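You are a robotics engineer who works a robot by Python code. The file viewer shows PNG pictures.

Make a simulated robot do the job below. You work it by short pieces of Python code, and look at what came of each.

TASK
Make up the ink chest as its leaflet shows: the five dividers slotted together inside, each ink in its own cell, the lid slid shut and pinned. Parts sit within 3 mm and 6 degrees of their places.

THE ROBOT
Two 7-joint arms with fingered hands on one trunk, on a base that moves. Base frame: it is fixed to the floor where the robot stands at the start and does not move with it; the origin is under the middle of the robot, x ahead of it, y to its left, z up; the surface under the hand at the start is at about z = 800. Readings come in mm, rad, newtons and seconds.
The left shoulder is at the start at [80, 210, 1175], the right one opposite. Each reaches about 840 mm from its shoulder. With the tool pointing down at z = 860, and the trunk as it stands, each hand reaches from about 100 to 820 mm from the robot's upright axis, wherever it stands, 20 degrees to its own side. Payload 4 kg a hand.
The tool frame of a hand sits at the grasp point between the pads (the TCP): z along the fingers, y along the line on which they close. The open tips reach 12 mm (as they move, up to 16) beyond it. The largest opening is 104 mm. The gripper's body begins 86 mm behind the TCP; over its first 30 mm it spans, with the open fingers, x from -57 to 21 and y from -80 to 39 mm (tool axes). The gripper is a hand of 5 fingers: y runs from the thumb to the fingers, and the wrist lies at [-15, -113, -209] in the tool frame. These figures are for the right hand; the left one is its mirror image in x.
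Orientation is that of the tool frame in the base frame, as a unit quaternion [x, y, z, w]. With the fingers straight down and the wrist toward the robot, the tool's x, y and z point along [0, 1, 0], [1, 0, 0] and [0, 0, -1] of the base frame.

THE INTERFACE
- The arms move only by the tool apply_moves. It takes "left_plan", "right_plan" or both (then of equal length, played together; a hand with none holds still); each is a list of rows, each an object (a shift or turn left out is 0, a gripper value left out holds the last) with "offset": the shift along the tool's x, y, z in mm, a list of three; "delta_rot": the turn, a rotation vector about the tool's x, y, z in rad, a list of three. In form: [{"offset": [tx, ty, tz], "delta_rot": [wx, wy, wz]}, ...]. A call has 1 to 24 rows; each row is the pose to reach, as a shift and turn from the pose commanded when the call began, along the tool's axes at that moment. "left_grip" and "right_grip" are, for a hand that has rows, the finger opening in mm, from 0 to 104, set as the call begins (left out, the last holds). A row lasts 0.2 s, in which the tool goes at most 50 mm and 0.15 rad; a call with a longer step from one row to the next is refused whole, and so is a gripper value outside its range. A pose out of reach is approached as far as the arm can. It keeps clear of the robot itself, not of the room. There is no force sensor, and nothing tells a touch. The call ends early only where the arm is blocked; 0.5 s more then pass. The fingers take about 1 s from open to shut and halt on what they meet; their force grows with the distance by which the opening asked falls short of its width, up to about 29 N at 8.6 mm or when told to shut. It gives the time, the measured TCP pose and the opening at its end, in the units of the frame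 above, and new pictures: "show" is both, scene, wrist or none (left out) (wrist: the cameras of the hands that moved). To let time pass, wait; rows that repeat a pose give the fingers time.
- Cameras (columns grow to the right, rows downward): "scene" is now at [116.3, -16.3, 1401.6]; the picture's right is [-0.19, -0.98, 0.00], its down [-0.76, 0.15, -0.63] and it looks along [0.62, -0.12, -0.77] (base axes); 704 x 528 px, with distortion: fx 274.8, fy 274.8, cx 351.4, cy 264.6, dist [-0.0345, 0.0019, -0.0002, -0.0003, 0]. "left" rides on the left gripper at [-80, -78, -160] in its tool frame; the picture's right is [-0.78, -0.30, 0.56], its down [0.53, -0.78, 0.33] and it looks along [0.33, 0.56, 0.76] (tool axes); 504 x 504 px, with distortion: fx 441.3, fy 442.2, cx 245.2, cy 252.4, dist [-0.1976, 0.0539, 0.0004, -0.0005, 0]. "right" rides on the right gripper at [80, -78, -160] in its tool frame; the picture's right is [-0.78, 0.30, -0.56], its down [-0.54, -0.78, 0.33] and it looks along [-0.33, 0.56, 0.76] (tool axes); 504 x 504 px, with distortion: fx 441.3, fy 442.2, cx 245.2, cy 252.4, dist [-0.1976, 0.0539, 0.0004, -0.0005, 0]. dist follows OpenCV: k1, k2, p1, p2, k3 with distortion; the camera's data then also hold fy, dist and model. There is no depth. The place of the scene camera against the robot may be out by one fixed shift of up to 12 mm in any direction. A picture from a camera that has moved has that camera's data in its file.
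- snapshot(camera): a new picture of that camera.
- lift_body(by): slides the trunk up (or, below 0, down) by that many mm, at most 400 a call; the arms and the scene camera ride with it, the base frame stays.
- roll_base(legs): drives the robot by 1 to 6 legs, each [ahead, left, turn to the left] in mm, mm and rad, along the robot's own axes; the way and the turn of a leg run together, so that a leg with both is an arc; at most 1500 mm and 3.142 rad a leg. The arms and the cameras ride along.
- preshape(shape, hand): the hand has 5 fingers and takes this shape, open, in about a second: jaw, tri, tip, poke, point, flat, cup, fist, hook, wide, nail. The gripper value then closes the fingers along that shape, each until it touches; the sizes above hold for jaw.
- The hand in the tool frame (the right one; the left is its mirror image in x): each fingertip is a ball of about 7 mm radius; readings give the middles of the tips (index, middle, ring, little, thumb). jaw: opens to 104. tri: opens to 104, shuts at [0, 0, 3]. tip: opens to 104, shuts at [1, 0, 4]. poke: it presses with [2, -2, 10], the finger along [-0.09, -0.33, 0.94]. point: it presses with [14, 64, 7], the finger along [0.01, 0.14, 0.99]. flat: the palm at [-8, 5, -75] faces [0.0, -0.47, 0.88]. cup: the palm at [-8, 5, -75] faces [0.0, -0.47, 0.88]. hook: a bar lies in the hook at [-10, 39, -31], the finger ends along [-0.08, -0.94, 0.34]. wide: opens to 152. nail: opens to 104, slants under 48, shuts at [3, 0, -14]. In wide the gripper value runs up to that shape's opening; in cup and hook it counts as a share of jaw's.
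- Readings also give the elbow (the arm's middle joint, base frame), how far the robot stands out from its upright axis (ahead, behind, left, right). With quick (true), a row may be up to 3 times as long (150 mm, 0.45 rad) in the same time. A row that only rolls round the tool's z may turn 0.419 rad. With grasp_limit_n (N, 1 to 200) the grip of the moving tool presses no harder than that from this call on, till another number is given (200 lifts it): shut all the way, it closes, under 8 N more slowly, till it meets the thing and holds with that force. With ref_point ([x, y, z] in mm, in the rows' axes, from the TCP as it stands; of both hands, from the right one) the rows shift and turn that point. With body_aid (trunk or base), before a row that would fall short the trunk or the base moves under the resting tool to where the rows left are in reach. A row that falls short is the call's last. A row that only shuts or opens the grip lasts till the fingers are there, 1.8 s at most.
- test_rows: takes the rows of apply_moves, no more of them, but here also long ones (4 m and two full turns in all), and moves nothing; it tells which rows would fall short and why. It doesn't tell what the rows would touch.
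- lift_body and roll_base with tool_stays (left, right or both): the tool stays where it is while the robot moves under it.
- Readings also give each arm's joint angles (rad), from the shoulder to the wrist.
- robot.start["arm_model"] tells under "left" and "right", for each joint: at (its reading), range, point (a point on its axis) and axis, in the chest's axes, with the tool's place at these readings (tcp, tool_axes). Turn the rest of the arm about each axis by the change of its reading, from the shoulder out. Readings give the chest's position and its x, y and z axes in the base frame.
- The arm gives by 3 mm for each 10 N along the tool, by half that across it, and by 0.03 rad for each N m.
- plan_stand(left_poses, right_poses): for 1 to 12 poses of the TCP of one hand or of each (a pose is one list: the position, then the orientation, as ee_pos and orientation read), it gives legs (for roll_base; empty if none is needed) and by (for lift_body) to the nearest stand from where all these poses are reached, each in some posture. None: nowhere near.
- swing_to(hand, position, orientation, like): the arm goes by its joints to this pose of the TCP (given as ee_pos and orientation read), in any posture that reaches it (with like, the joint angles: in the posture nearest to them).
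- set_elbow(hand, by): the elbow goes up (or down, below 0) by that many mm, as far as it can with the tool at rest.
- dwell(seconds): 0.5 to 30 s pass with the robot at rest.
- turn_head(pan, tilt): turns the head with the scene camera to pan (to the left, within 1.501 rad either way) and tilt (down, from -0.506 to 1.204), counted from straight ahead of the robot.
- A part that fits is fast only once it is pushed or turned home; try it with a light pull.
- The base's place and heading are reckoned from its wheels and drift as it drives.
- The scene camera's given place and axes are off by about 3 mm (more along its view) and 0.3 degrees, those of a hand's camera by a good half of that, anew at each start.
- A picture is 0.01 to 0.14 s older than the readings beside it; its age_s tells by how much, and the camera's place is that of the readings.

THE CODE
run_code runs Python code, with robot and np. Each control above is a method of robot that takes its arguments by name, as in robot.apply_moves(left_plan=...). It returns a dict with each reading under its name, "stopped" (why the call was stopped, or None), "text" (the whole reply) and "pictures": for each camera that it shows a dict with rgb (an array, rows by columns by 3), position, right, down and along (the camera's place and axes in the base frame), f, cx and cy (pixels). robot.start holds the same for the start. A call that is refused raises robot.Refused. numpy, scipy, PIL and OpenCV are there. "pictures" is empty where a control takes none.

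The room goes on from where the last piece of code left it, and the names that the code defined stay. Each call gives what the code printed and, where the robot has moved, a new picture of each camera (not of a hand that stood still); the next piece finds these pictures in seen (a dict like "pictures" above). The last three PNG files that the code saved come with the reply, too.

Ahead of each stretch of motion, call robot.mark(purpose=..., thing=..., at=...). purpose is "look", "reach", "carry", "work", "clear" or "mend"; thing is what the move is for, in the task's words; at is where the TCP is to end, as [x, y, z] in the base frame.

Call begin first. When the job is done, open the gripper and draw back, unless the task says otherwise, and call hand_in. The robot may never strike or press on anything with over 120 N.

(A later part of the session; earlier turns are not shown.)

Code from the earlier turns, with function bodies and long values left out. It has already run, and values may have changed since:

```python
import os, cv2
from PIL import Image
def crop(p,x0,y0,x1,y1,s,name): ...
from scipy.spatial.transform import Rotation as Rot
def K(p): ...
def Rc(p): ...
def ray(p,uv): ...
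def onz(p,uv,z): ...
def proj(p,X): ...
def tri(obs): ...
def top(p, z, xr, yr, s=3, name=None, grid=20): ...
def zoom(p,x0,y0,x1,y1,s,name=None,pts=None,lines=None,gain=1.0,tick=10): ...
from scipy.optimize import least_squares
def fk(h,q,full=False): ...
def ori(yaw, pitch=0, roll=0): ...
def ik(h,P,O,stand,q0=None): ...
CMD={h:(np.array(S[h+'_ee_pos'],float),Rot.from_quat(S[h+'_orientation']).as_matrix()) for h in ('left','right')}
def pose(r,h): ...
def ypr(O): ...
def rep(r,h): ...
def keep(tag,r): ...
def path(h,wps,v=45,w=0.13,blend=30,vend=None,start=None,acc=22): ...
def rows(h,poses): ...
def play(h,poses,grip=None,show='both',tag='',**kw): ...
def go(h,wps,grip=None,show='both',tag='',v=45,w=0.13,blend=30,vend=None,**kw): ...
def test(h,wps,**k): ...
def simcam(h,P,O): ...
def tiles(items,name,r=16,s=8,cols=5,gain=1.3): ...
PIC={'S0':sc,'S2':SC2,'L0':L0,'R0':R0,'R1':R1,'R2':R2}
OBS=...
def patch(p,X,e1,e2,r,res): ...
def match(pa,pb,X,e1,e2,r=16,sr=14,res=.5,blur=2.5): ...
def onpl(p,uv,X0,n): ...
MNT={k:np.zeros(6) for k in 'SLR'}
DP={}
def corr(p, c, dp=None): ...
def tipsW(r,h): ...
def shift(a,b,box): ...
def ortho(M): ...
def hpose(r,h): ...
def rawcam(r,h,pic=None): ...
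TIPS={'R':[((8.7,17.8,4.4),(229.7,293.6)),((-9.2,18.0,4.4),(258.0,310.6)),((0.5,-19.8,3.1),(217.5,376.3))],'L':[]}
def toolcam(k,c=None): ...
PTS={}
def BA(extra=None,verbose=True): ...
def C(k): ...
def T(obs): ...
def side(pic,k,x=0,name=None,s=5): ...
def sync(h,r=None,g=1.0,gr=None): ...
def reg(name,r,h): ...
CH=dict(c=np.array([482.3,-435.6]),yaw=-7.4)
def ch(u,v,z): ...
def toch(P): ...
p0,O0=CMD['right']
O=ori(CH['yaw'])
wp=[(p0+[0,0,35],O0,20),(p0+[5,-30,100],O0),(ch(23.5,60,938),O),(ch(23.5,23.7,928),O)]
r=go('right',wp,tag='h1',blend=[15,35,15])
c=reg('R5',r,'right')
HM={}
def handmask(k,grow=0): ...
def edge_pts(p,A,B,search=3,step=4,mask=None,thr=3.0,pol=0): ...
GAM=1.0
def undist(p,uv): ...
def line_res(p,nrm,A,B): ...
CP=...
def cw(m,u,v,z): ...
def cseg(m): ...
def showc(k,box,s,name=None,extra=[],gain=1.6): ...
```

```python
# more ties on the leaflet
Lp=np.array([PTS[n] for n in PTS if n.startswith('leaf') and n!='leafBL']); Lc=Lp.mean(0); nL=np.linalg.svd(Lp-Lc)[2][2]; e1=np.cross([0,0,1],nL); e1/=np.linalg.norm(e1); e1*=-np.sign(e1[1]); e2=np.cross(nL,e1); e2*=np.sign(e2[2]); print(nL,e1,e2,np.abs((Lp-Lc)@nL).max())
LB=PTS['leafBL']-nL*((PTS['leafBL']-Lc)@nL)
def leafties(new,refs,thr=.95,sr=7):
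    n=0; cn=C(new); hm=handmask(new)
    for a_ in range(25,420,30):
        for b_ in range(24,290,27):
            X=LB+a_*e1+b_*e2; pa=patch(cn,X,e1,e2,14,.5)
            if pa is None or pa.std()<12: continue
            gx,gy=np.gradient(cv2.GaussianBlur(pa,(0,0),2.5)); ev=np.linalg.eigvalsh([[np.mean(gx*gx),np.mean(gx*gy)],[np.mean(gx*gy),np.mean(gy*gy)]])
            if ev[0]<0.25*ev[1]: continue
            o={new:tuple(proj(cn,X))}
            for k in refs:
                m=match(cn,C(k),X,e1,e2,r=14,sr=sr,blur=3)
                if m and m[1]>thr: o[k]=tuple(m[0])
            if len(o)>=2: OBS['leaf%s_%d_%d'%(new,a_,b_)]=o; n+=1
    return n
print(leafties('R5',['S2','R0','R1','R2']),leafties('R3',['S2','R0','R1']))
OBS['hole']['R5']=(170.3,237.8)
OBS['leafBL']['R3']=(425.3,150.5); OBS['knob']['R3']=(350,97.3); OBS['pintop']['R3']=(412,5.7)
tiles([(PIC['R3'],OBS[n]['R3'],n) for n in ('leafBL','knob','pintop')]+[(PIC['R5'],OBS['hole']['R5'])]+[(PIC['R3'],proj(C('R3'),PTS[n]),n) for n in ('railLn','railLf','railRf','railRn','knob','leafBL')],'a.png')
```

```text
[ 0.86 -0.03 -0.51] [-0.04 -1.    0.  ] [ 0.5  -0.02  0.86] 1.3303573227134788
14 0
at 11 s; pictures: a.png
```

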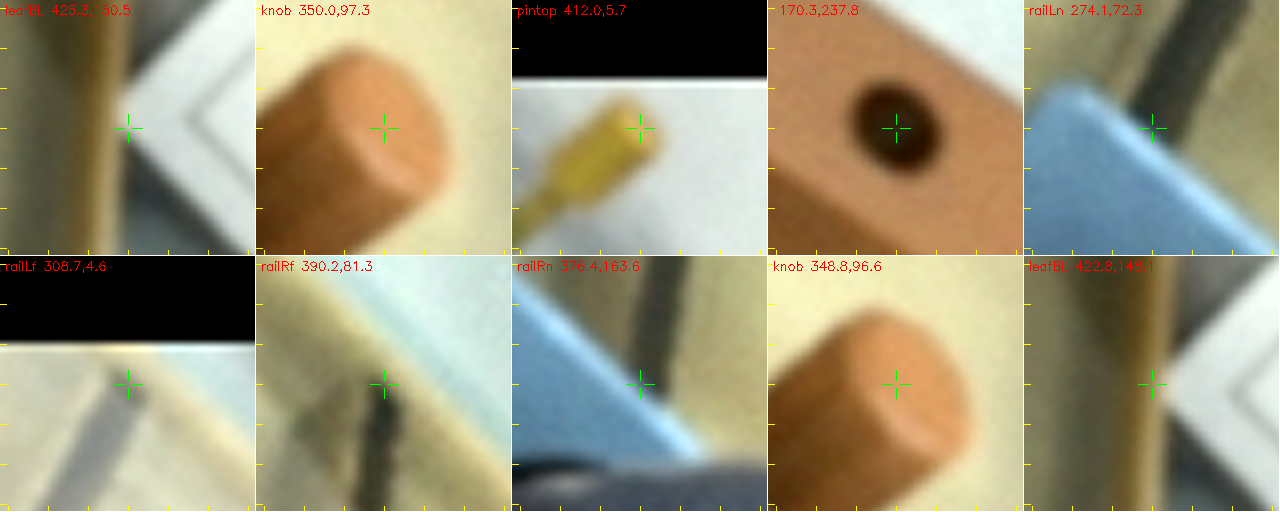

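```python
OBS['leafBL']['R3']=(423.5,149.3); OBS['knob']['R3']=(350.2,96.3); OBS['pintop']['R3']=(411.8,5.3); OBS['railRf']['R3']=(390.3,82); OBS['railLf']['R3']=(309,4.6)
# blue dividers' top left corners and slot tops as near ties
OBS['blue1TL']={'R2':(75.8,201.6),'R3':(218.5,149)}; OBS['blue2TL']={'R2':(103.2,162.3),'R3':(243.5,105)}; OBS['blue3TL']={'R2':(128.5,128.7),'R3':(264.5,69)}
VIS={
'R5':{'Lout':(.05,.98),'Lin':(.12,.55),'Lin2':(.1,.9),'Lend':(.2,.8),'Llip':(.3,.7),'Fout':(.03,.32),'Fin':(.03,.3),'Rout':(.3,.58),'Rin':(.35,.68),'Rfloor':(.35,.85),'Rslot':(.35,.68),'Rslot2':(.35,.68)},
'R1':{'Lout':(.05,.55),'Lin':(.05,.7),'Lvf':(.1,.9),'Lvb':(.1,.9),'Lbot':(.05,.65),'Rout':(.5,.97),'Rfloor':(.5,.95),'Fout':(.88,.97),'Fin':(.8,.97),'Bin':(.01,.08),'Rend':(.2,.8),'Ffloor':(.87,.97)},
'R0':{'Lout':(.05,.95),'Lin':(.05,.9),'Lvf':(.1,.9),'Lvb':(.1,.9),'Lbot':(.05,.95),'Fout':(.03,.6),'Ffloor':(.15,.65),'Bin':(.01,.18),'Bout':(.01,.15),'Rout':(.55,.75)},
'S0':{'Lvf':(.1,.9),'Lbot':(.05,.95),'Fout':(.05,.95),'Fin':(.1,.9),'Ffloor':(.3,.9),'Bin':(.05,.95),'Rout':(.05,.95),'Rvb':(.1,.9),'Lin':(.1,.9)},
}
EDG={}
def get_edges(keys=None,search=3):
    s=cseg(CP)
    for k in (keys or VIS):
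        c_=C(k); hm=handmask(k) if k not in('R0',) else None
        for n,(a,b) in VIS[k].items():
            A,B=s[n]; e=edge_pts(c_,A+a*(B-A),A+b*(B-A),search=search if k[0]!='S' else min(search,1.5),step=5 if k[0]!='S' else 3,mask=hm,thr=1.5)
            if len(e): EDG[(k,n)]=(e,undist(c_,e))
            else: EDG.pop((k,n),None)
FREE=list(CP)
def BA2(verbose=True):
    names=[n for n in OBS if len(OBS[n])>=2]; pics=sorted({k for n in names for k in OBS[n]}|{k for k,_ in EDG})
    for n in names:
        if n not in PTS: PTS[n]=tri([(C(k),uv) for k,uv in OBS[n].items()])[0]
    idx={k:[i for i,n in enumerate(names) if k in OBS[n]] for k in pics}
    uvs={k:np.array([OBS[names[i]][k] for i in idx[k]]) for k in pics}
    n1=18+6*len(pics); n2=n1+len(FREE); c0=np.array([CP[k] for k in FREE])
    x0=np.r_[np.concatenate([MNT[k] for k in 'SLR']),np.concatenate([DP.get(k,np.zeros(6)) for k in pics]),c0,np.concatenate([PTS[n] for n in names])]
    def un(x): return dict(zip('SLR',x[:18].reshape(3,6))),dict(zip(pics,x[18:n1].reshape(-1,6))),{**CP,**dict(zip(FREE,x[n1:n2]))},x[n2:].reshape(-1,3)
    rob=lambda e:np.sign(e)*np.sqrt(8*(np.sqrt(1+e*e/4)-1))
    def f(x,parts=False):
        m,dp,cp,X=un(x); R_=[];pp={}; cs={k:corr(PIC[k],m[k[0]],dp[k]) for k in pics}; s=cseg(cp)
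        for k in pics:
            if idx[k]:
                e=proj(cs[k],X[idx[k]])-uvs[k]; pp[k]=e; R_.append(rob(e.ravel()/(0.3 if k[0]=='S' else 0.45)))
            R_.append(dp[k]/(np.r_[[.45]*3,[.06]*3] if k[0]=='S' else np.r_[[.4]*3,[.08]*3]))
        for (k,n),(e,nr) in EDG.items():
            d=line_res(cs[k],nr,*s[n]); pp[(k,n)]=d; R_.append(rob(d/.4)*min(1,np.sqrt(2.5/len(d))))
        R_.append(m['S']/np.r_[[7]*3,[.3]*3]); R_+= [m[k]/np.r_[1.5,1.5,2.5,[.2]*3] for k in 'LR']
        for k in 'LR':
            for t,uv in TIPS[k]: R_.append((proj(toolcam(k,m[k]),t)-uv)/1.5)
        R_.append((X[names.index('hole')]-cw(cp,cp['hu'],cp['hv'],cp['zf']))/.1)
        R_.append((x[n1:n2]-c0)/10); R_.append([(cp['D']+cp['D']-141)/3])
        return pp if parts else np.concatenate(R_)
    s=least_squares(f,x0,x_scale='jac',max_nfev=20)
    m,dp,cp,X=un(s.x); MNT.update(m); DP.update(dp); PTS.update(dict(zip(names,X))); CP.update(cp)
    sd=np.sqrt(np.diag(np.linalg.inv(s.jac.T@s.jac)))
    if verbose:
        for i,k in enumerate('SLR'): print(k,MNT[k],'+-',sd[6*i:6*i+6])
        pp=f(s.x,True)
        for k in pics:
            if idx[k]:
                e=np.linalg.norm(pp[k],axis=1); print(k,len(e),'rms %.2f'%np.sqrt((e**2).mean()),'worst',names[idx[k][e.argmax()]],round(e.max(),2),'dp',dp[k])
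            print('    ',' '.join('%s %.1f/%.1f'%(n,np.median(pp[(k,n)]),np.std(pp[(k,n)])) for kk,n in EDG if kk==k))
        print(' '.join('%s=%.2f(%.2f)'%(k,CP[k],e) for k,e in zip(FREE,sd[n1:n2])))
CP.update(cx=481.6,cy=-436.3,zt=885.5,ul=64,zf=875)
get_edges(search=4); BA2(False); get_edges(search=2); BA2()
showc('R5',(0,150,420,504),3,'a.png'); showc('R1',(140,320,420,504),4,'b.png'); showc('R0',(20,320,320,504),4,'c.png')
```

```text
S [ 3.13  7.69  1.01 -0.13 -0.05 -0.01] +- [2.05 2.14 1.81 0.15 0.14 0.11]
L [ 0.14  0.06 -0.63  0.07  0.04  0.07] +- [1.33 1.2  2.06 0.15 0.15 0.16]
R [-0.2  -0.68 -0.2  -0.16  0.    0.09] +- [0.48 0.57 1.6  0.1  0.1  0.1 ]
L0 5 rms 0.12 worst blackcap 0.17 dp [ 0.01  0.   -0.02  0.01  0.01  0.01]
     
R0 30 rms 0.15 worst railRf 0.52 dp [ 0.19 -0.12  0.03  0.05  0.04  0.01]
     Lout 0.2/0.2 Lin -0.2/0.3 Lvf 0.1/0.2 Lvb -0.1/0.2 Lbot 0.0/0.3 Fout -0.3/0.3 Ffloor -0.1/0.3 Bin -0.1/0.1 Bout 0.4/0.2 Rout -0.1/0.1
R1 23 rms 0.17 worst trayFR 0.45 dp [ 0.22  0.16  0.01 -0.03  0.03  0.02]
     Lout 0.1/0.6 Lin -0.2/0.5 Lvb -0.1/0.2 Lbot 0.4/1.1 Rout 0.0/0.1 Rfloor 0.3/0.2 Fout -0.1/0.1 Fin -0.1/0.0 Bin 0.2/0.0 Rend 0.4/0.3 Ffloor -0.1/0.1
R2 16 rms 0.42 worst trayFR 0.93 dp [-0.03  0.02 -0.02 -0.04 -0.03  0.01]
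     
R3 8 rms 0.31 worst leafBL 0.62 dp [-0.1   0.15  0.14 -0.01 -0.03 -0.04]
     
R5 15 rms 0.07 worst leafR5_205_78 0.16 dp [-0.29 -0.21 -0.18  0.01 -0.01  0.02]
     Lout -0.2/0.5 Lin 0.1/0.2 Lin2 0.0/0.2 Lend 0.0/0.0 Llip 0.0/0.0 Fout 0.0/0.1 Fin -0.1/0.1 Rout -0.0/0.8 Rin 0.1/0.1 Rfloor -0.2/1.3 Rslot -0.2/0.1 Rslot2 0.0/0.1
S0 10 rms 0.35 worst trayFR 0.95 dp [-0.01 -0.03 -0.04  0.02 -0.   -0.01]
     Lvf -0.0/0.1 Lbot 0.0/0.2 Fout -0.1/0.2 Fin 0.1/0.2 Ffloor 0.4/0.3 Bin -0.0/0.1 Rout 0.2/0.5 Rvb -0.3/0.1 Lin -0.1/0.3
S2 33 rms 0.08 worst leafR5_205_78 0.18 dp [ 0.02  0.06  0.04 -0.02  0.    0.  ]
     
cx=480.80(0.91) cy=-436.47(1.01) yaw=-8.08(0.14) z0=806.00(1.78) zt=885.39(1.55) zf=874.00(1.58) zb=808.21(1.69) W=94.62(0.29) Wo=105.50(0.29) Wl=98.64(0.32) D=72.36(0.19) Db=79.15(0.23) Df=88.46(0.23) ul=62.89(0.24) hu=80.55(0.34) hv=60.20(0.32) zl=879.28(1.57)
at 11 s; pictures: a.png, b.png, c.png
```

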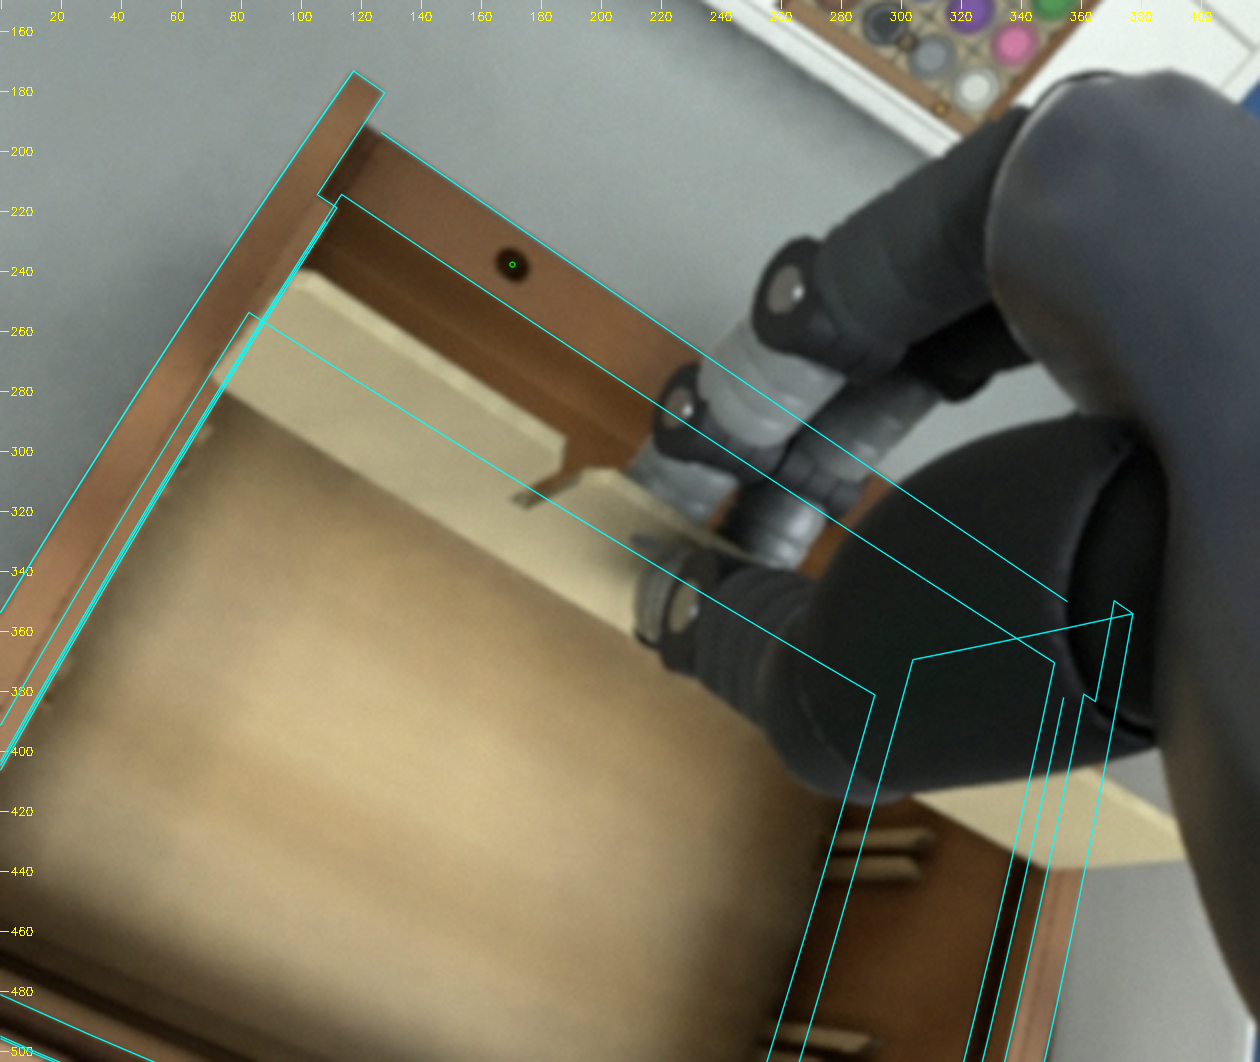

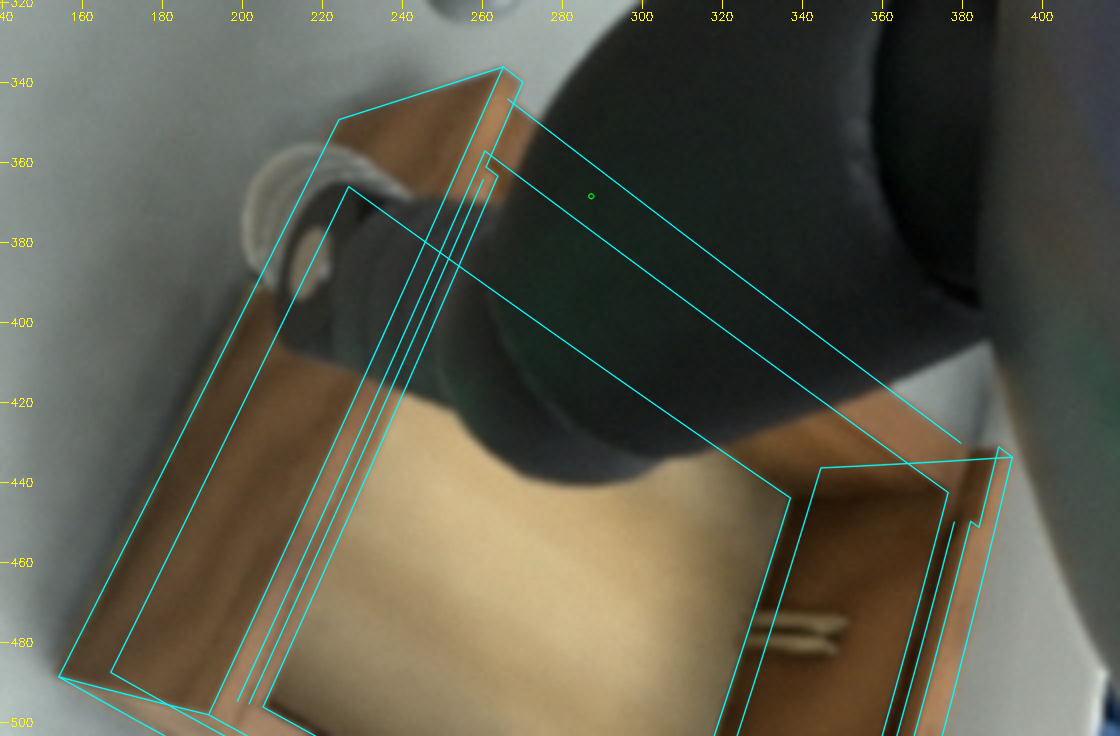

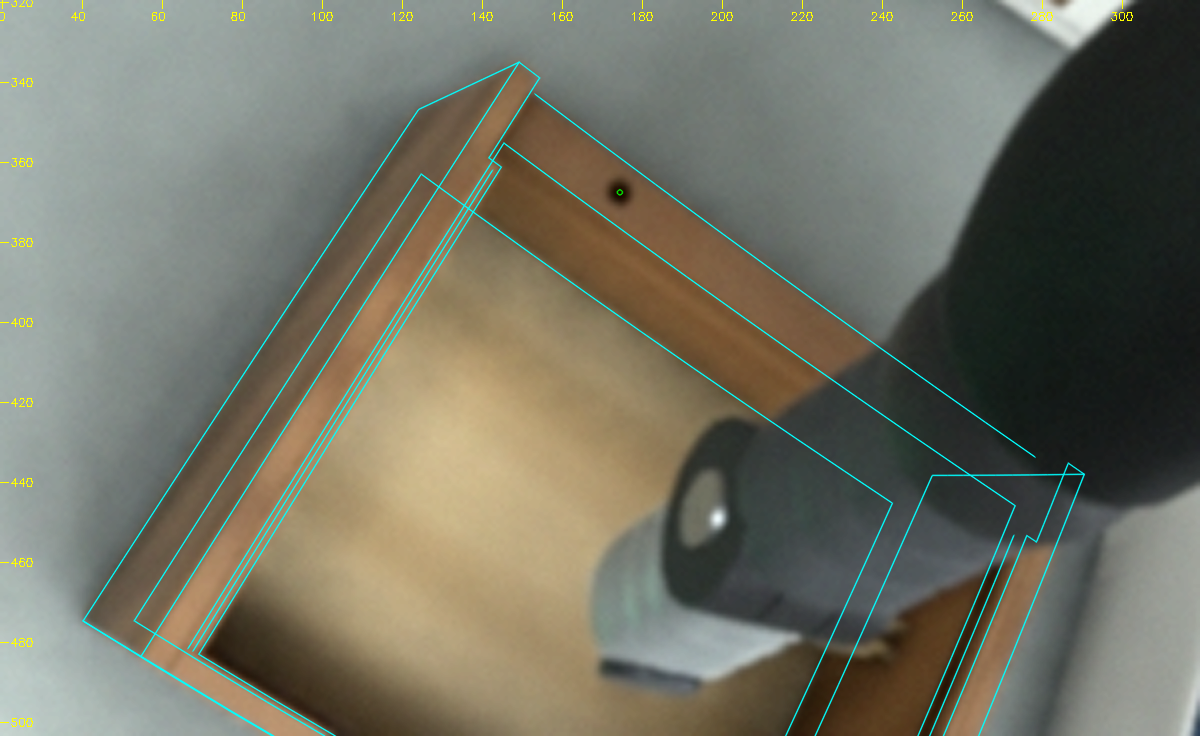

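```python
CH=dict(c=np.array([CP['cx'],CP['cy']]),yaw=CP['yaw'])
def rect(p,fn,ar,br,s=8,grid=5,gain=1.8,name=None):
    a=ar[0]+(np.arange(int(abs(ar[1]-ar[0])*s))+.5)/s*np.sign(ar[1]-ar[0]); b=br[0]+(np.arange(int(abs(br[1]-br[0])*s))+.5)/s*np.sign(br[1]-br[0])
    A_,B_=np.meshgrid(a,b); o=fn(0,0); ea=fn(1,0)-o; eb=fn(0,1)-o
    u=proj(p,o+A_[...,None]*ea+B_[...,None]*eb).astype(np.float32)
    im=cv2.remap(p['rgb'],u[...,0],u[...,1],cv2.INTER_CUBIC); im=np.clip(im*float(gain),0,255).astype(np.uint8)
    ga=[x for x in range(int(min(ar)),int(max(ar))+1) if x%grid==0]; gb=[x for x in range(int(min(br)),int(max(br))+1) if x%grid==0]
    for x in ga:
        X=int(abs(x-ar[0])*s)
        if x%(2*grid)==0: cv2.putText(im,str(x),(X-12,12),0,.38,(255,255,0),1)
        for y in gb: cv2.circle(im,(X,int(abs(y-br[0])*s)),1,(0,255,255) if (x%(2*grid) or y%(2*grid)) else (255,255,0),-1)
    for y in gb:
        if y%(2*grid)==0: cv2.putText(im,str(y),(2,int(abs(y-br[0])*s)+4),0,.38,(255,255,0),1)
    if name: Image.fromarray(im).save(name)
    return im
ims=[rect(C(k),lambda a,b:ch(a,-91,b),(-40,50),(860,800),7,gain=g) for k,g in (('R5',2.2),('R1',2.2),('S0',2.8),('R0',2.2))]
Image.fromarray(np.vstack([np.hstack(ims[:2]),np.hstack(ims[2:])])).save('a.png')
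# divider in hand: plane y=0 of the tool
def tc(k):
    q=toolcam(k[0]); q['rgb']=PIC[k]['rgb']; return q
ims=[rect(tc(k),lambda a,b:np.array([a,-2.5,b]),(90,-130),(-15,45),5.5,gain=1.4) for k in ('R3','R4','R5')]
Image.fromarray(np.vstack(ims)).save('b.png')
```

```text
at 11 s; pictures: a.png, b.png
```

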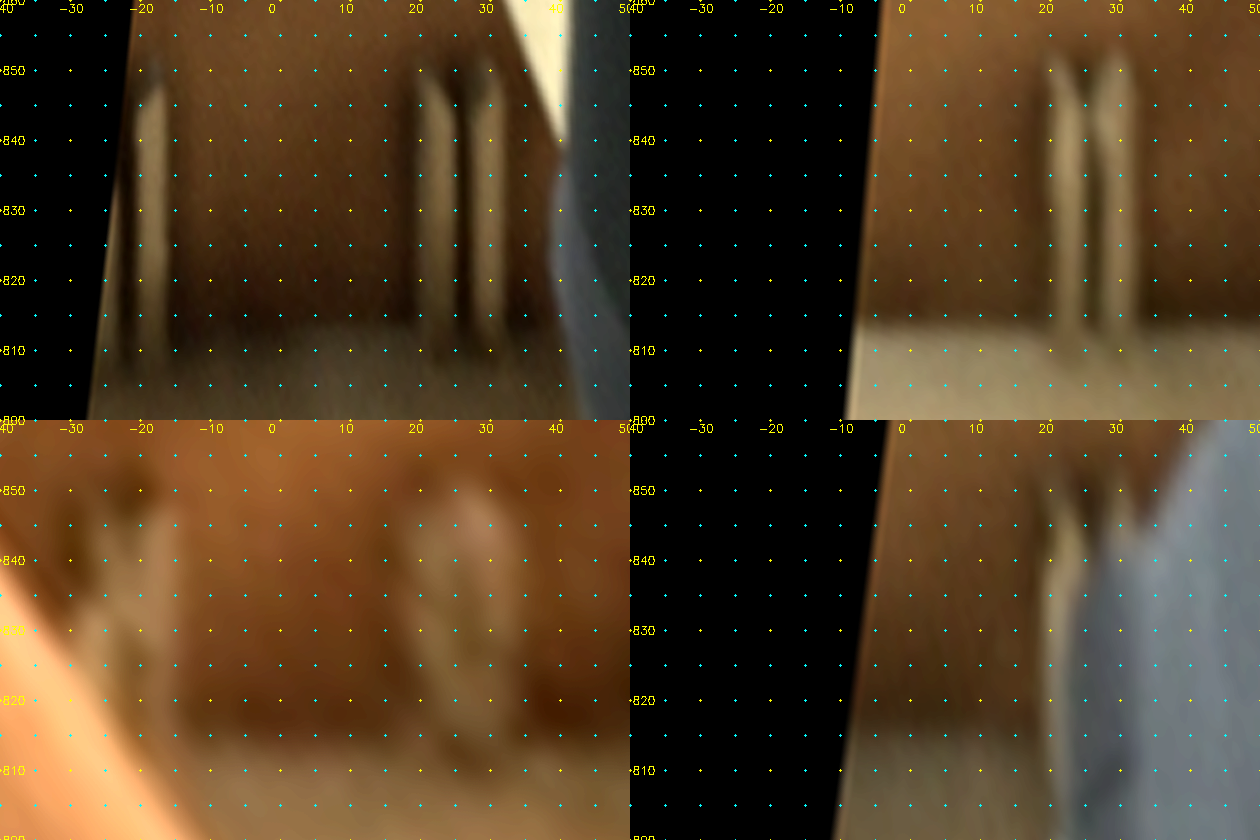

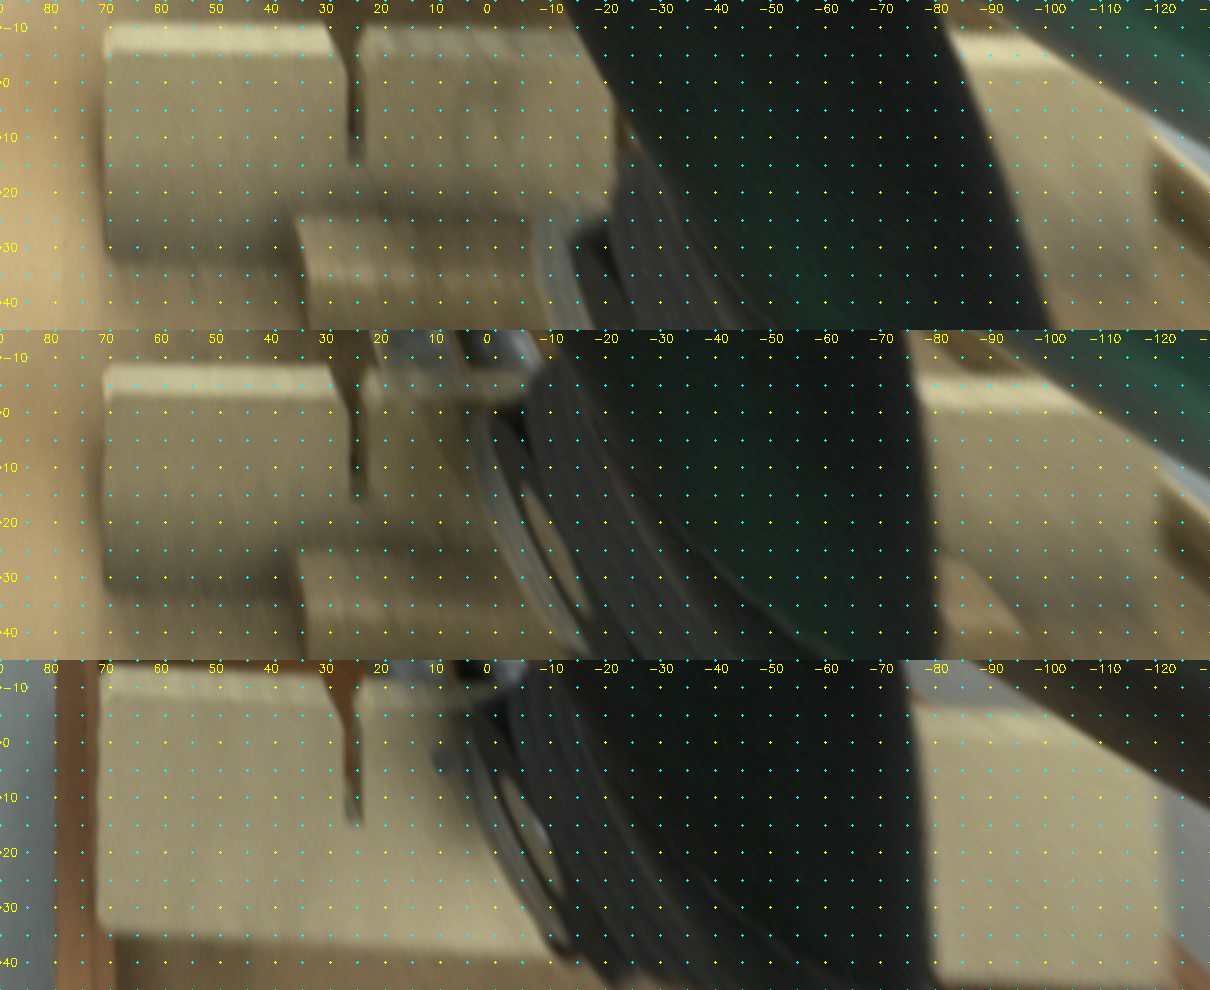

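```python
DV=dict(L=187.5,H=36.,T=3.,P=47.3,sw=3.6,sd=18.)
def dseg(Pd,Od,d=None,short=False):
    d=d or DV; g=lambda a,b,h:Pd+Od@np.array([a,b,h]); L,H,T_,Pp=d['L']/2,d['H'],d['T']/2,d['P']
    s={'tn':(g(L,-T_,0),g(-L,-T_,0)),'tf':(g(L,T_,0),g(-L,T_,0)),'bn':(g(L,-T_,H),g(-L,-T_,H)),'bf':(g(L,T_,H),g(-L,T_,H)),
       'ln':(g(L,-T_,0),g(L,-T_,H)),'lf':(g(L,T_,0),g(L,T_,H)),'rn':(g(-L,-T_,0),g(-L,-T_,H)),'rf':(g(-L,T_,0),g(-L,T_,H))}
    for i,a in enumerate((Pp/2,-Pp/2) if short else (Pp,0,-Pp)):
        h0,h1=(H-d['sd'],H-6) if short else (6,d['sd'])
        s['s%dl'%i]=(g(a+d['sw']/2,-T_,h0),g(a+d['sw']/2,-T_,h1)); s['s%dr'%i]=(g(a-d['sw']/2,-T_,h0),g(a-d['sw']/2,-T_,h1))
        s['s%de'%i]=(g(a+d['sw']/2,-T_,h0 if short else h1),g(a-d['sw']/2,-T_,h0 if short else h1))
    return s
def fitdiv(views,P_,O_,dims=(),d=None,prior=None,short=False,searches=(4,2.5,1.5),verbose=True):
    """views: list of (camera, {seg:[(t0,t1),...]}, mask)"""
    d=dict(d or DV); x=np.r_[np.zeros(6),[d[k] for k in dims]]
    def un(x): return P_+x[:3],O_@Rot.from_rotvec(np.radians(x[3:6])).as_matrix(),{**d,**dict(zip(dims,x[6:]))}
    for se in searches:
        s=dseg(*un(x),short); E=[]
        for c_,vis,mk in views:
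            for n,rs in vis.items():
                for a,b in rs:
                    A,B=s[n]; e=edge_pts(c_,A+a*(B-A),A+b*(B-A),search=se if c_['f']>300 else min(se,1.5),step=3,mask=mk,thr=1.2,pol=POL.get(n,0) if c_['f']>300 else 0)
                    if len(e): E.append((c_,n,undist(c_,e),e))
        def f(x,parts=False):
            Pp,Op,dd=un(x); s=dseg(Pp,Op,dd,short)
            R_=[line_res(c_,nr,*s[n]) for c_,n,nr,e in E]
            if parts: return R_
            R_=[r_/.35*min(1,np.sqrt(2.5/len(r_))) for r_ in R_]
            if prior: R_.append(np.ravel(prior(Pp,Op,dd)))
            R_.append(x[:6]/20)
            return np.concatenate(R_)
        o=least_squares(f,x,loss='soft_l1',f_scale=1.5); x=o.x
    if verbose:
        print(' '.join('%s %.1f/%.1f(%d)'%(E[i][1],np.median(r_),r_.std(),len(r_)) for i,r_ in enumerate(f(x,True))))
        print('sd',np.sqrt(np.diag(np.linalg.inv(o.jac.T@o.jac))))
    return un(x)
POL={}
hm=handmask('R5')
v2={'tn':[(.13,.21),(.29,.46),(.54,.71),(.79,.9)],'tf':[(.13,.21),(.29,.46),(.54,.71)],'rn':[(.1,.9)]}
v3={'tn':[(.02,.21)],'tf':[(.02,.21),(.84,.88)],'bn':[(.02,.17)],'lf':[(.15,.9)],'rn':[(.3,.9)],'s0l':[(.1,.9)],'s0r':[(.1,.9)]}
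Pd,Od,d_=fitdiv([(C('R2'),v2,None),(C('R3'),v3,None),(C('S0'),{'tf':[(.05,.95)]},None)],np.array([435.5,-55.3,845.5]),ori(-1.8),dims=('L','H','P','sw'),prior=lambda P_,O_,d:[ypr(O_)[2]/.1,ypr(O_)[1]/1.5])
print(Pd,ypr(Od),d_)
ls=[list(v) for v in dseg(Pd,Od,d_).values()]
zoom(C('R3'),60,230,420,470,3.3,'a.png',lines=ls,gain=1.6,tick=20); zoom(C('R2'),0,270,260,440,4.5,'b.png',lines=ls,gain=1.6,tick=20)
```

```text
tn -0.5/0.0(8) tn -0.5/0.0(16) tn -0.5/0.4(15) tn -0.1/0.6(9) tf 0.6/0.0(8) tf 0.6/0.1(16) tf 0.6/0.2(14) rn -0.7/0.5(2) tn -0.2/0.1(27) tf 0.0/0.1(27) tf -0.3/0.4(2) bn -0.1/0.9(21) lf 0.1/1.0(9) rn 1.3/0.9(3) s0l 0.0/0.5(6) s0r -0.1/0.7(4) tf -1.0/0.1(23)
sd [0.14 0.22 0.38 1.46 0.04 0.07 0.39 0.11 0.16 0.19]
[437.4  -49.89 840.88] [ -1.94 -62.3    0.03] {'L': np.float64(178.67051480256484), 'H': np.float64(14.249371112170355), 'T': 3.0, 'P': np.float64(43.641793657813565), 'sw': np.float64(3.5628146087597745), 'sd': 18.0}
at 11 s; pictures: a.png, b.png
```

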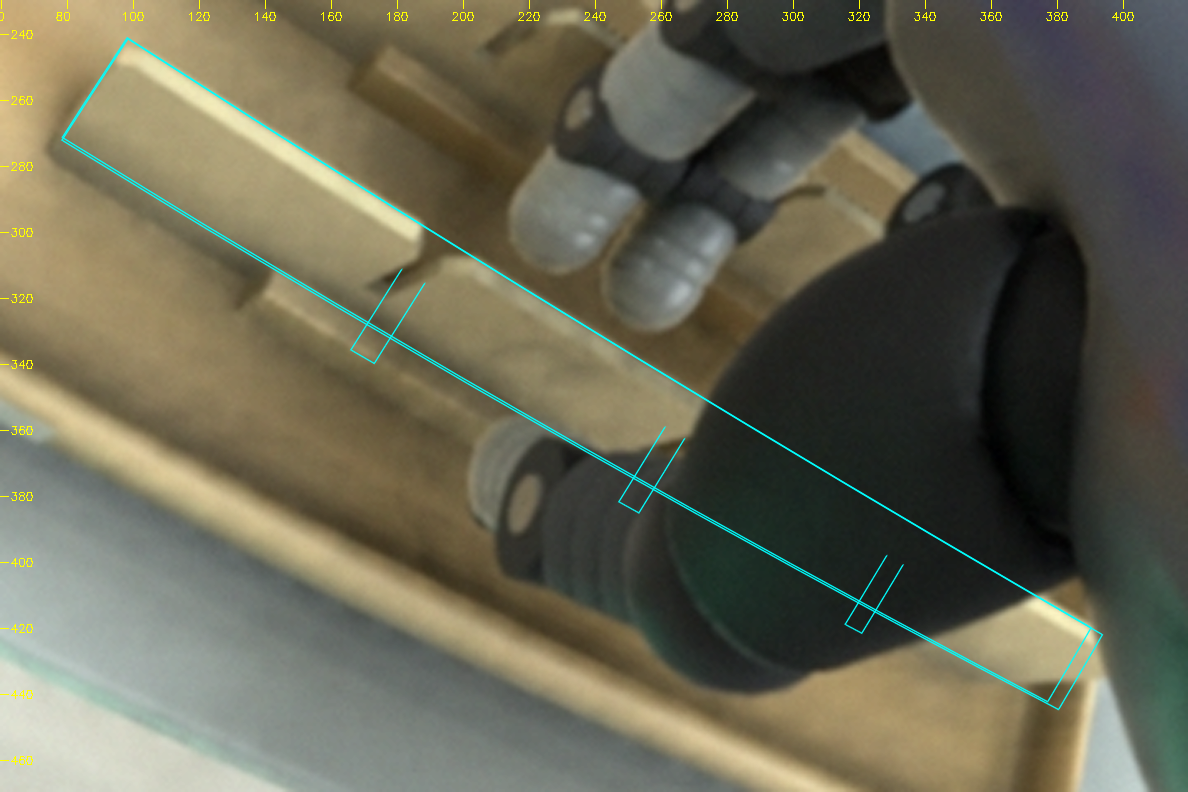

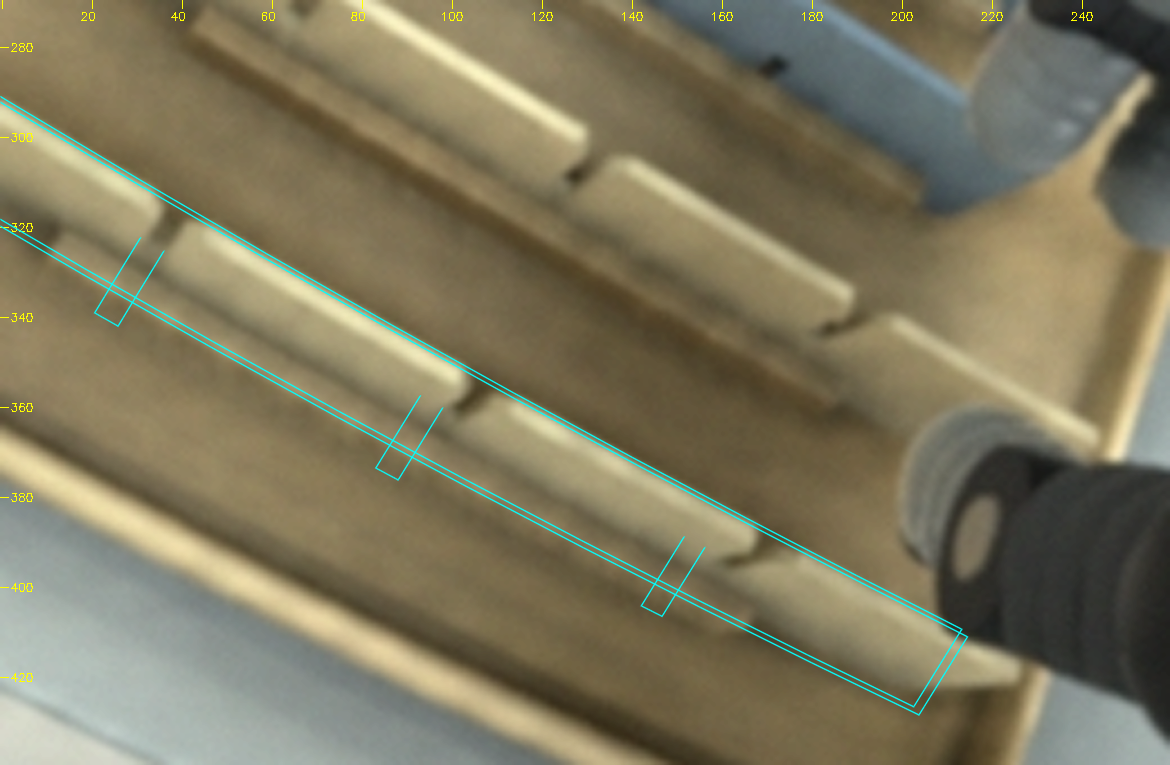

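```python
v2={'tf':[(.13,.21),(.29,.46),(.54,.71)],'rn':[(.1,.8)]}
v3={'tf':[(.02,.21),(.84,.88)],'bn':[(.02,.17)],'lf':[(.15,.9)],'rn':[(.3,.9)],'s0l':[(.1,.9)],'s0r':[(.1,.9)]}
Pd,Od,d_=fitdiv([(C('R2'),v2,None),(C('R3'),v3,None)],np.array([435.5,-55.0,845.8]),ori(-1.8),dims=('L','H','P','sw'),prior=lambda P_,O_,d:[ypr(O_)[2]/.05]+[ypr(O_)[1]/2.]*4,searches=(2,1.5))
print(Pd,ypr(Od),d_)
ls=[list(v) for v in dseg(Pd,Od,d_).values()]
zoom(C('R3'),60,230,420,470,3.3,'a.png',lines=ls,gain=1.6,tick=20); zoom(C('R2'),0,270,260,440,4.5,'b.png',lines=ls,gain=1.6,tick=20)
```

```text
tf -0.0/0.0(8) tf -0.0/0.0(17) tf 0.0/0.0(16) rn 0.2/0.1(5) tf 0.1/0.7(21) bn 0.1/0.7(20) lf 0.1/0.4(8) rn -0.1/0.4(9) s0l 0.0/0.1(3) s0r -0.0/0.1(3)
sd [0.2  0.35 0.67 0.52 0.05 0.11 0.66 0.81 0.32 0.16]
[433.32 -53.61 849.52] [-1.98 -0.35 -0.  ] {'L': np.float64(185.58354737875672), 'H': np.float64(33.801356297239785), 'T': 3.0, 'P': np.float64(47.601647910162676), 'sw': np.float64(3.3229650608326704), 'sd': 18.0}
at 11 s; pictures: a.png, b.png
```

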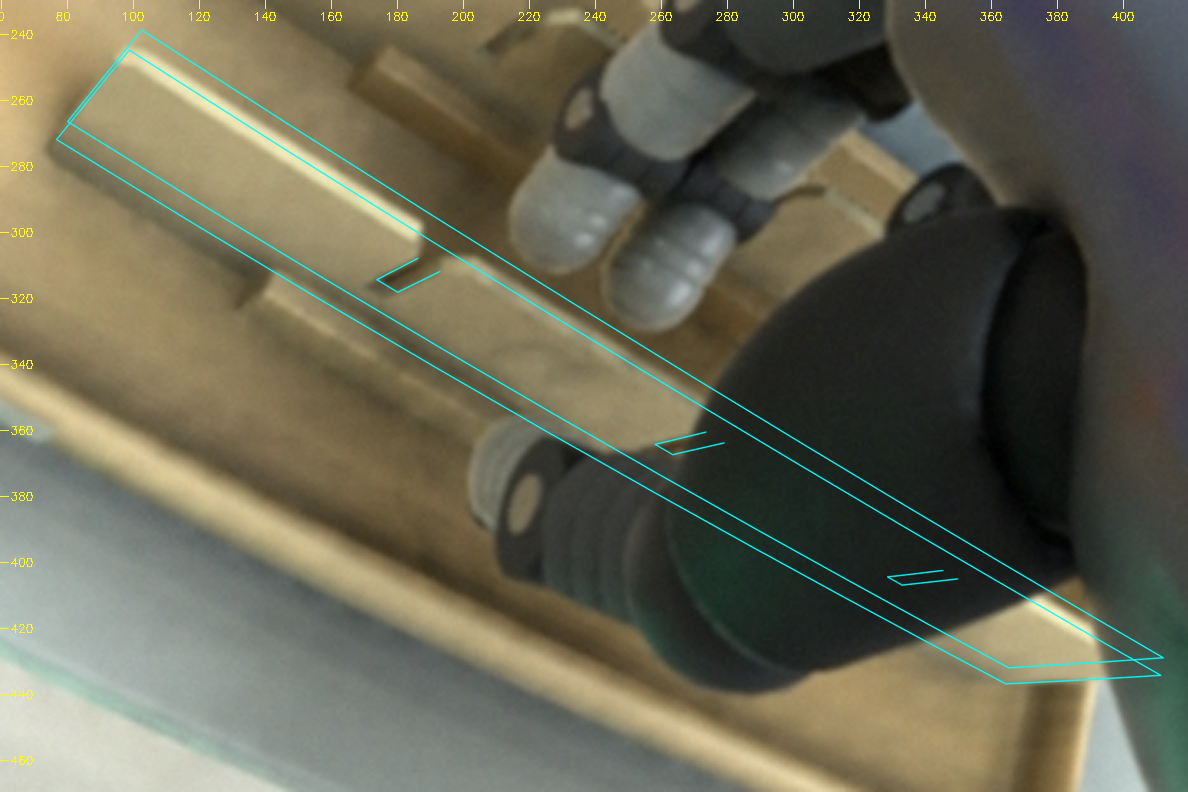

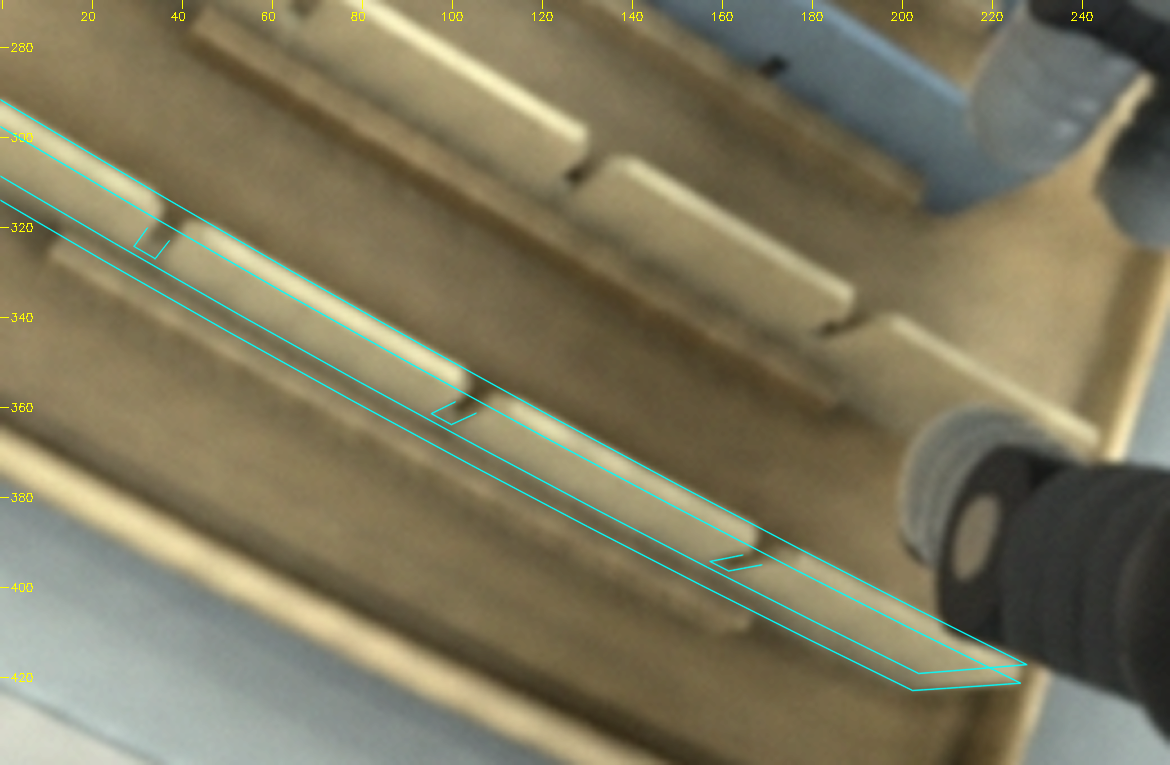

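```python
POL={'tf':1,'tn':-1}
v2={'tf':[(.13,.21),(.29,.46),(.54,.71)],'tn':[(.13,.21),(.29,.46),(.54,.71)],'rn':[(.1,.8)]}
v3={'tf':[(.02,.21),(.85,.89)],'tn':[(.02,.21),(.86,.9)],'lf':[(.15,.9)],'rn':[(.3,.9)],'s0l':[(.1,.9)],'s0r':[(.1,.9)]}
Pd,Od,d_=fitdiv([(C('R2'),v2,None),(C('R3'),v3,None)],np.array([434.5,-55.0,845.8]),ori(-1.8),dims=('L','P','sw','T'),prior=lambda P_,O_,d:[ypr(O_)[2]/.05]+[ypr(O_)[1]/1.]*4,searches=(4,2,1.5))
print(Pd,ypr(Od),d_)
ls=[list(v) for v in dseg(Pd,Od,d_).values()]
zoom(C('R3'),60,230,420,470,3.3,'a.png',lines=ls,gain=1.6,tick=20)
ims=[rect(C(k),lambda a,b:Pd+Od@np.array([a,-1.5,b]),(105,-105),(-10,50),5.5,gain=1.6) for k in ('R3','R2','S0')]
Image.fromarray(np.vstack(ims)).save('b.png')
```

```text
tf -0.1/0.0(8) tf -0.0/0.1(17) tf 0.1/0.1(16) tn -0.1/0.1(8) tn -0.0/0.1(17) tn 0.1/0.1(16) rn 0.7/0.2(5) tf 0.2/0.1(29) tf -0.2/0.0(3) tn 0.0/0.1(29) tn 0.0/0.0(3) lf 0.2/0.4(8) rn -0.6/0.2(9) s0l -0.1/0.1(3) s0r -0.0/0.0(3)
sd [0.13 0.32 0.35 0.43 0.05 0.05 0.61 0.26 0.17 0.08]
[435.43 -56.61 841.98] [-1.93 -0.47 -0.02] {'L': np.float64(190.9002270387883), 'H': 36.0, 'T': np.float64(2.772277731560814), 'P': np.float64(48.86939345780636), 'sw': np.float64(3.417168721245875), 'sd': 18.0}
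at 11 s; pictures: a.png, b.png
```

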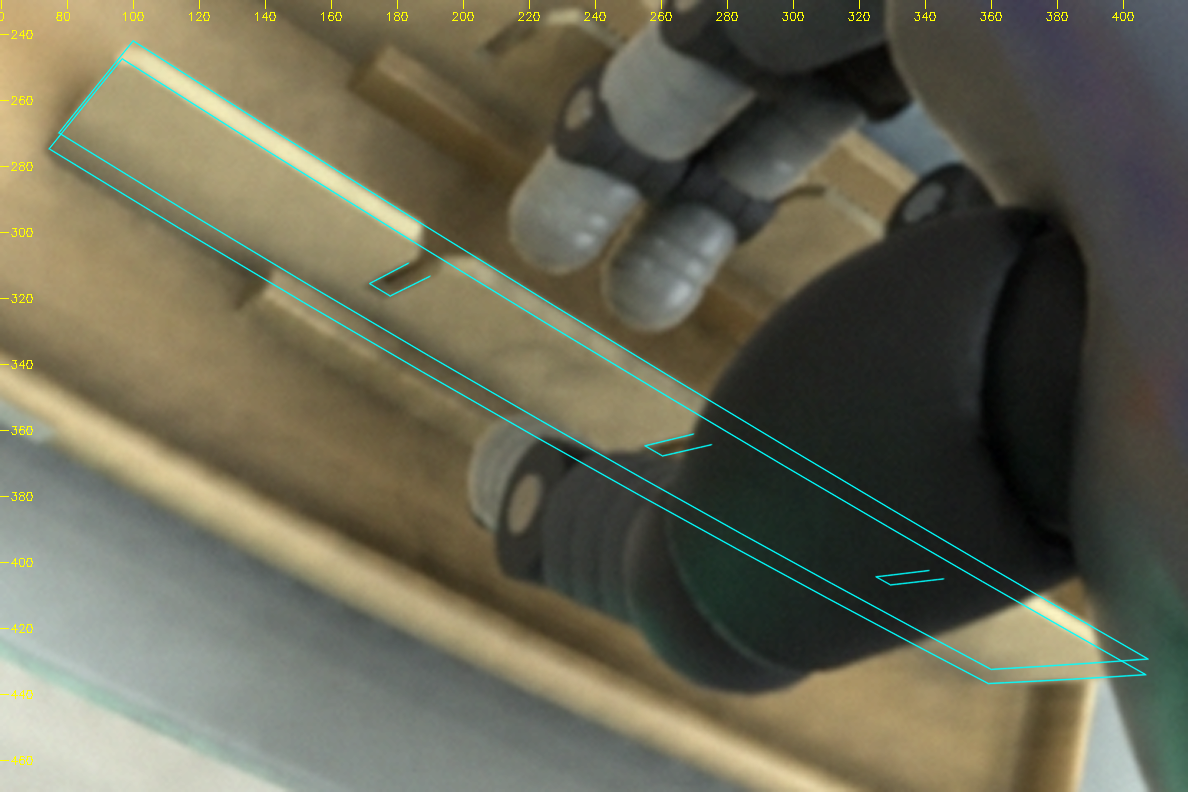

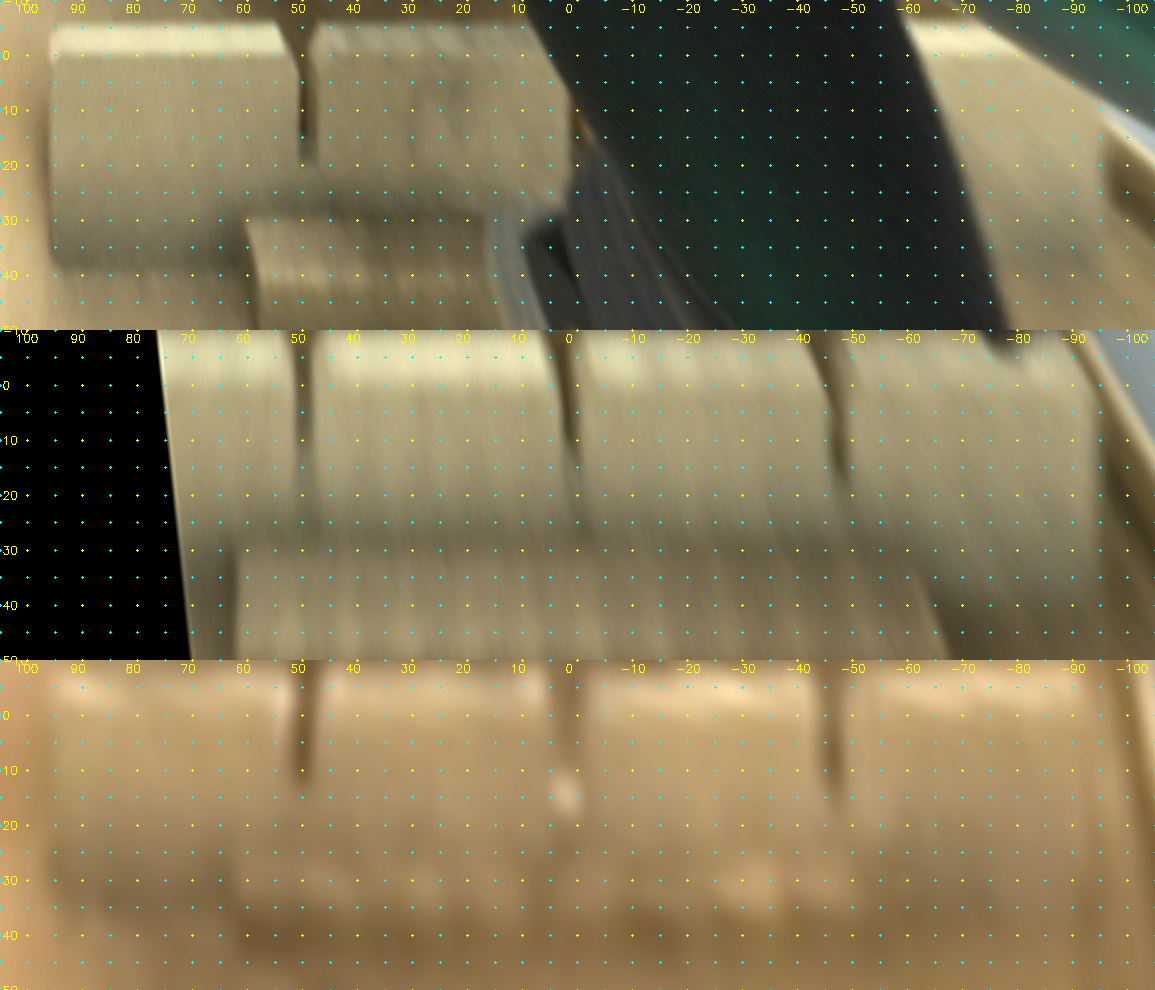

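```python
DV.update(P=48.,L=187.6,T=3.)
DS=dict(L=139.6,H=36.,T=3.,P=48.,sw=3.6,sd=18.5)
BL=[]
for i,x in enumerate((515.5,555.5,595.5)):
    v2={'tf':[(.03,.75)],'lf':[(.15,.9)],'bn':[(.01,.06)],'s0l':[(0,.2)],'s0r':[(0,.2)],'s1l':[(0,.2)],'s1r':[(0,.2)]}
    v3={'tf':[(.03,.35)],'lf':[(.15,.9)],'bn':[(.01,.07)]}
    v1={'tf':[(.92,.98)],'rn':[(.15,.9)],'bn':[(.94,.99)]}
    o=fitdiv([(C('R2'),v2,hm),(C('R3'),v3,hm),(C('R1'),v1,None)],np.array([x-1,-57.7-1.35*i,844.8]),ori(-1.9),dims=('H','L'),d=DS,short=True,prior=lambda P_,O_,d:[ypr(O_)[2]/.05]+[ypr(O_)[1]/.7]*4,searches=(3,2,1.5))
    print(o[0],ypr(o[1]),o[2]); BL.append(o)
ls=[list(v) for o in BL for v in dseg(*o,True).values()]
zoom(C('R3'),170,50,400,260,5,'a.png',lines=ls,gain=1.6,tick=20)
zoom(C('R2'),50,110,280,330,5,'b.png',lines=ls,gain=1.6,tick=20)
```

```text
tf -0.2/0.1(47) lf 0.3/0.2(6) bn -0.2/0.3(3) s0l 0.0/0.0(3) s0r 0.0/0.0(3) s1l -0.4/0.0(3) s1r -0.1/0.0(3) tf 0.1/0.0(27) lf -0.1/0.1(11) bn 0.3/0.2(2) tf -0.0/0.1(3) rn 0.1/0.6(3) bn -0.2/0.1(3)
sd [0.24 0.09 0.37 0.3  0.05 0.12 0.43 0.2 ]
[515.05 -57.75 844.38] [-1.73  0.12 -0.  ] {'L': np.float64(140.43969276722396), 'H': np.float64(39.08375900145231), 'T': 3.0, 'P': 48.0, 'sw': 3.6, 'sd': 18.5}
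tf -0.0/0.1(44) lf 0.1/0.1(7) bn -0.1/0.3(3) s0l -0.3/0.0(3) s0r 0.5/0.0(3) s1l -0.6/0.0(3) s1r 0.2/0.1(3) tf 0.0/0.2(25) lf 0.1/0.5(12) bn 0.0/0.4(3) tf 0.1/0.1(3) rn -0.0/0.4(3) bn -0.2/0.2(3)
sd [0.29 0.1  0.35 0.32 0.05 0.14 0.37 0.22]
[555.   -59.08 844.96] [-1.78  0.26  0.  ] {'L': np.float64(140.45486391416594), 'H': np.float64(39.74455177677863), 'T': 3.0, 'P': 48.0, 'sw': 3.6, 'sd': 18.5}
tf -0.1/0.1(41) lf 0.1/0.1(7) bn -0.2/0.1(3) s0l -0.3/0.1(3) s0r 0.2/0.0(3) s1l -0.5/0.0(3) s1r -0.1/0.1(3) tf -0.0/0.1(23) lf 0.2/0.4(12) bn 0.4/0.4(4) tf 0.1/0.1(3) rn 0.2/0.3(4) bn -0.2/0.1(3)
sd [0.34 0.1  0.35 0.33 0.05 0.16 0.35 0.22]
[595.29 -60.55 844.71] [-1.86  0.21 -0.  ] {'L': np.float64(140.5886347242745), 'H': np.float64(39.96215685043066), 'T': 3.0, 'P': 48.0, 'sw': 3.6, 'sd': 18.5}
at 11 s; pictures: a.png, b.png
```

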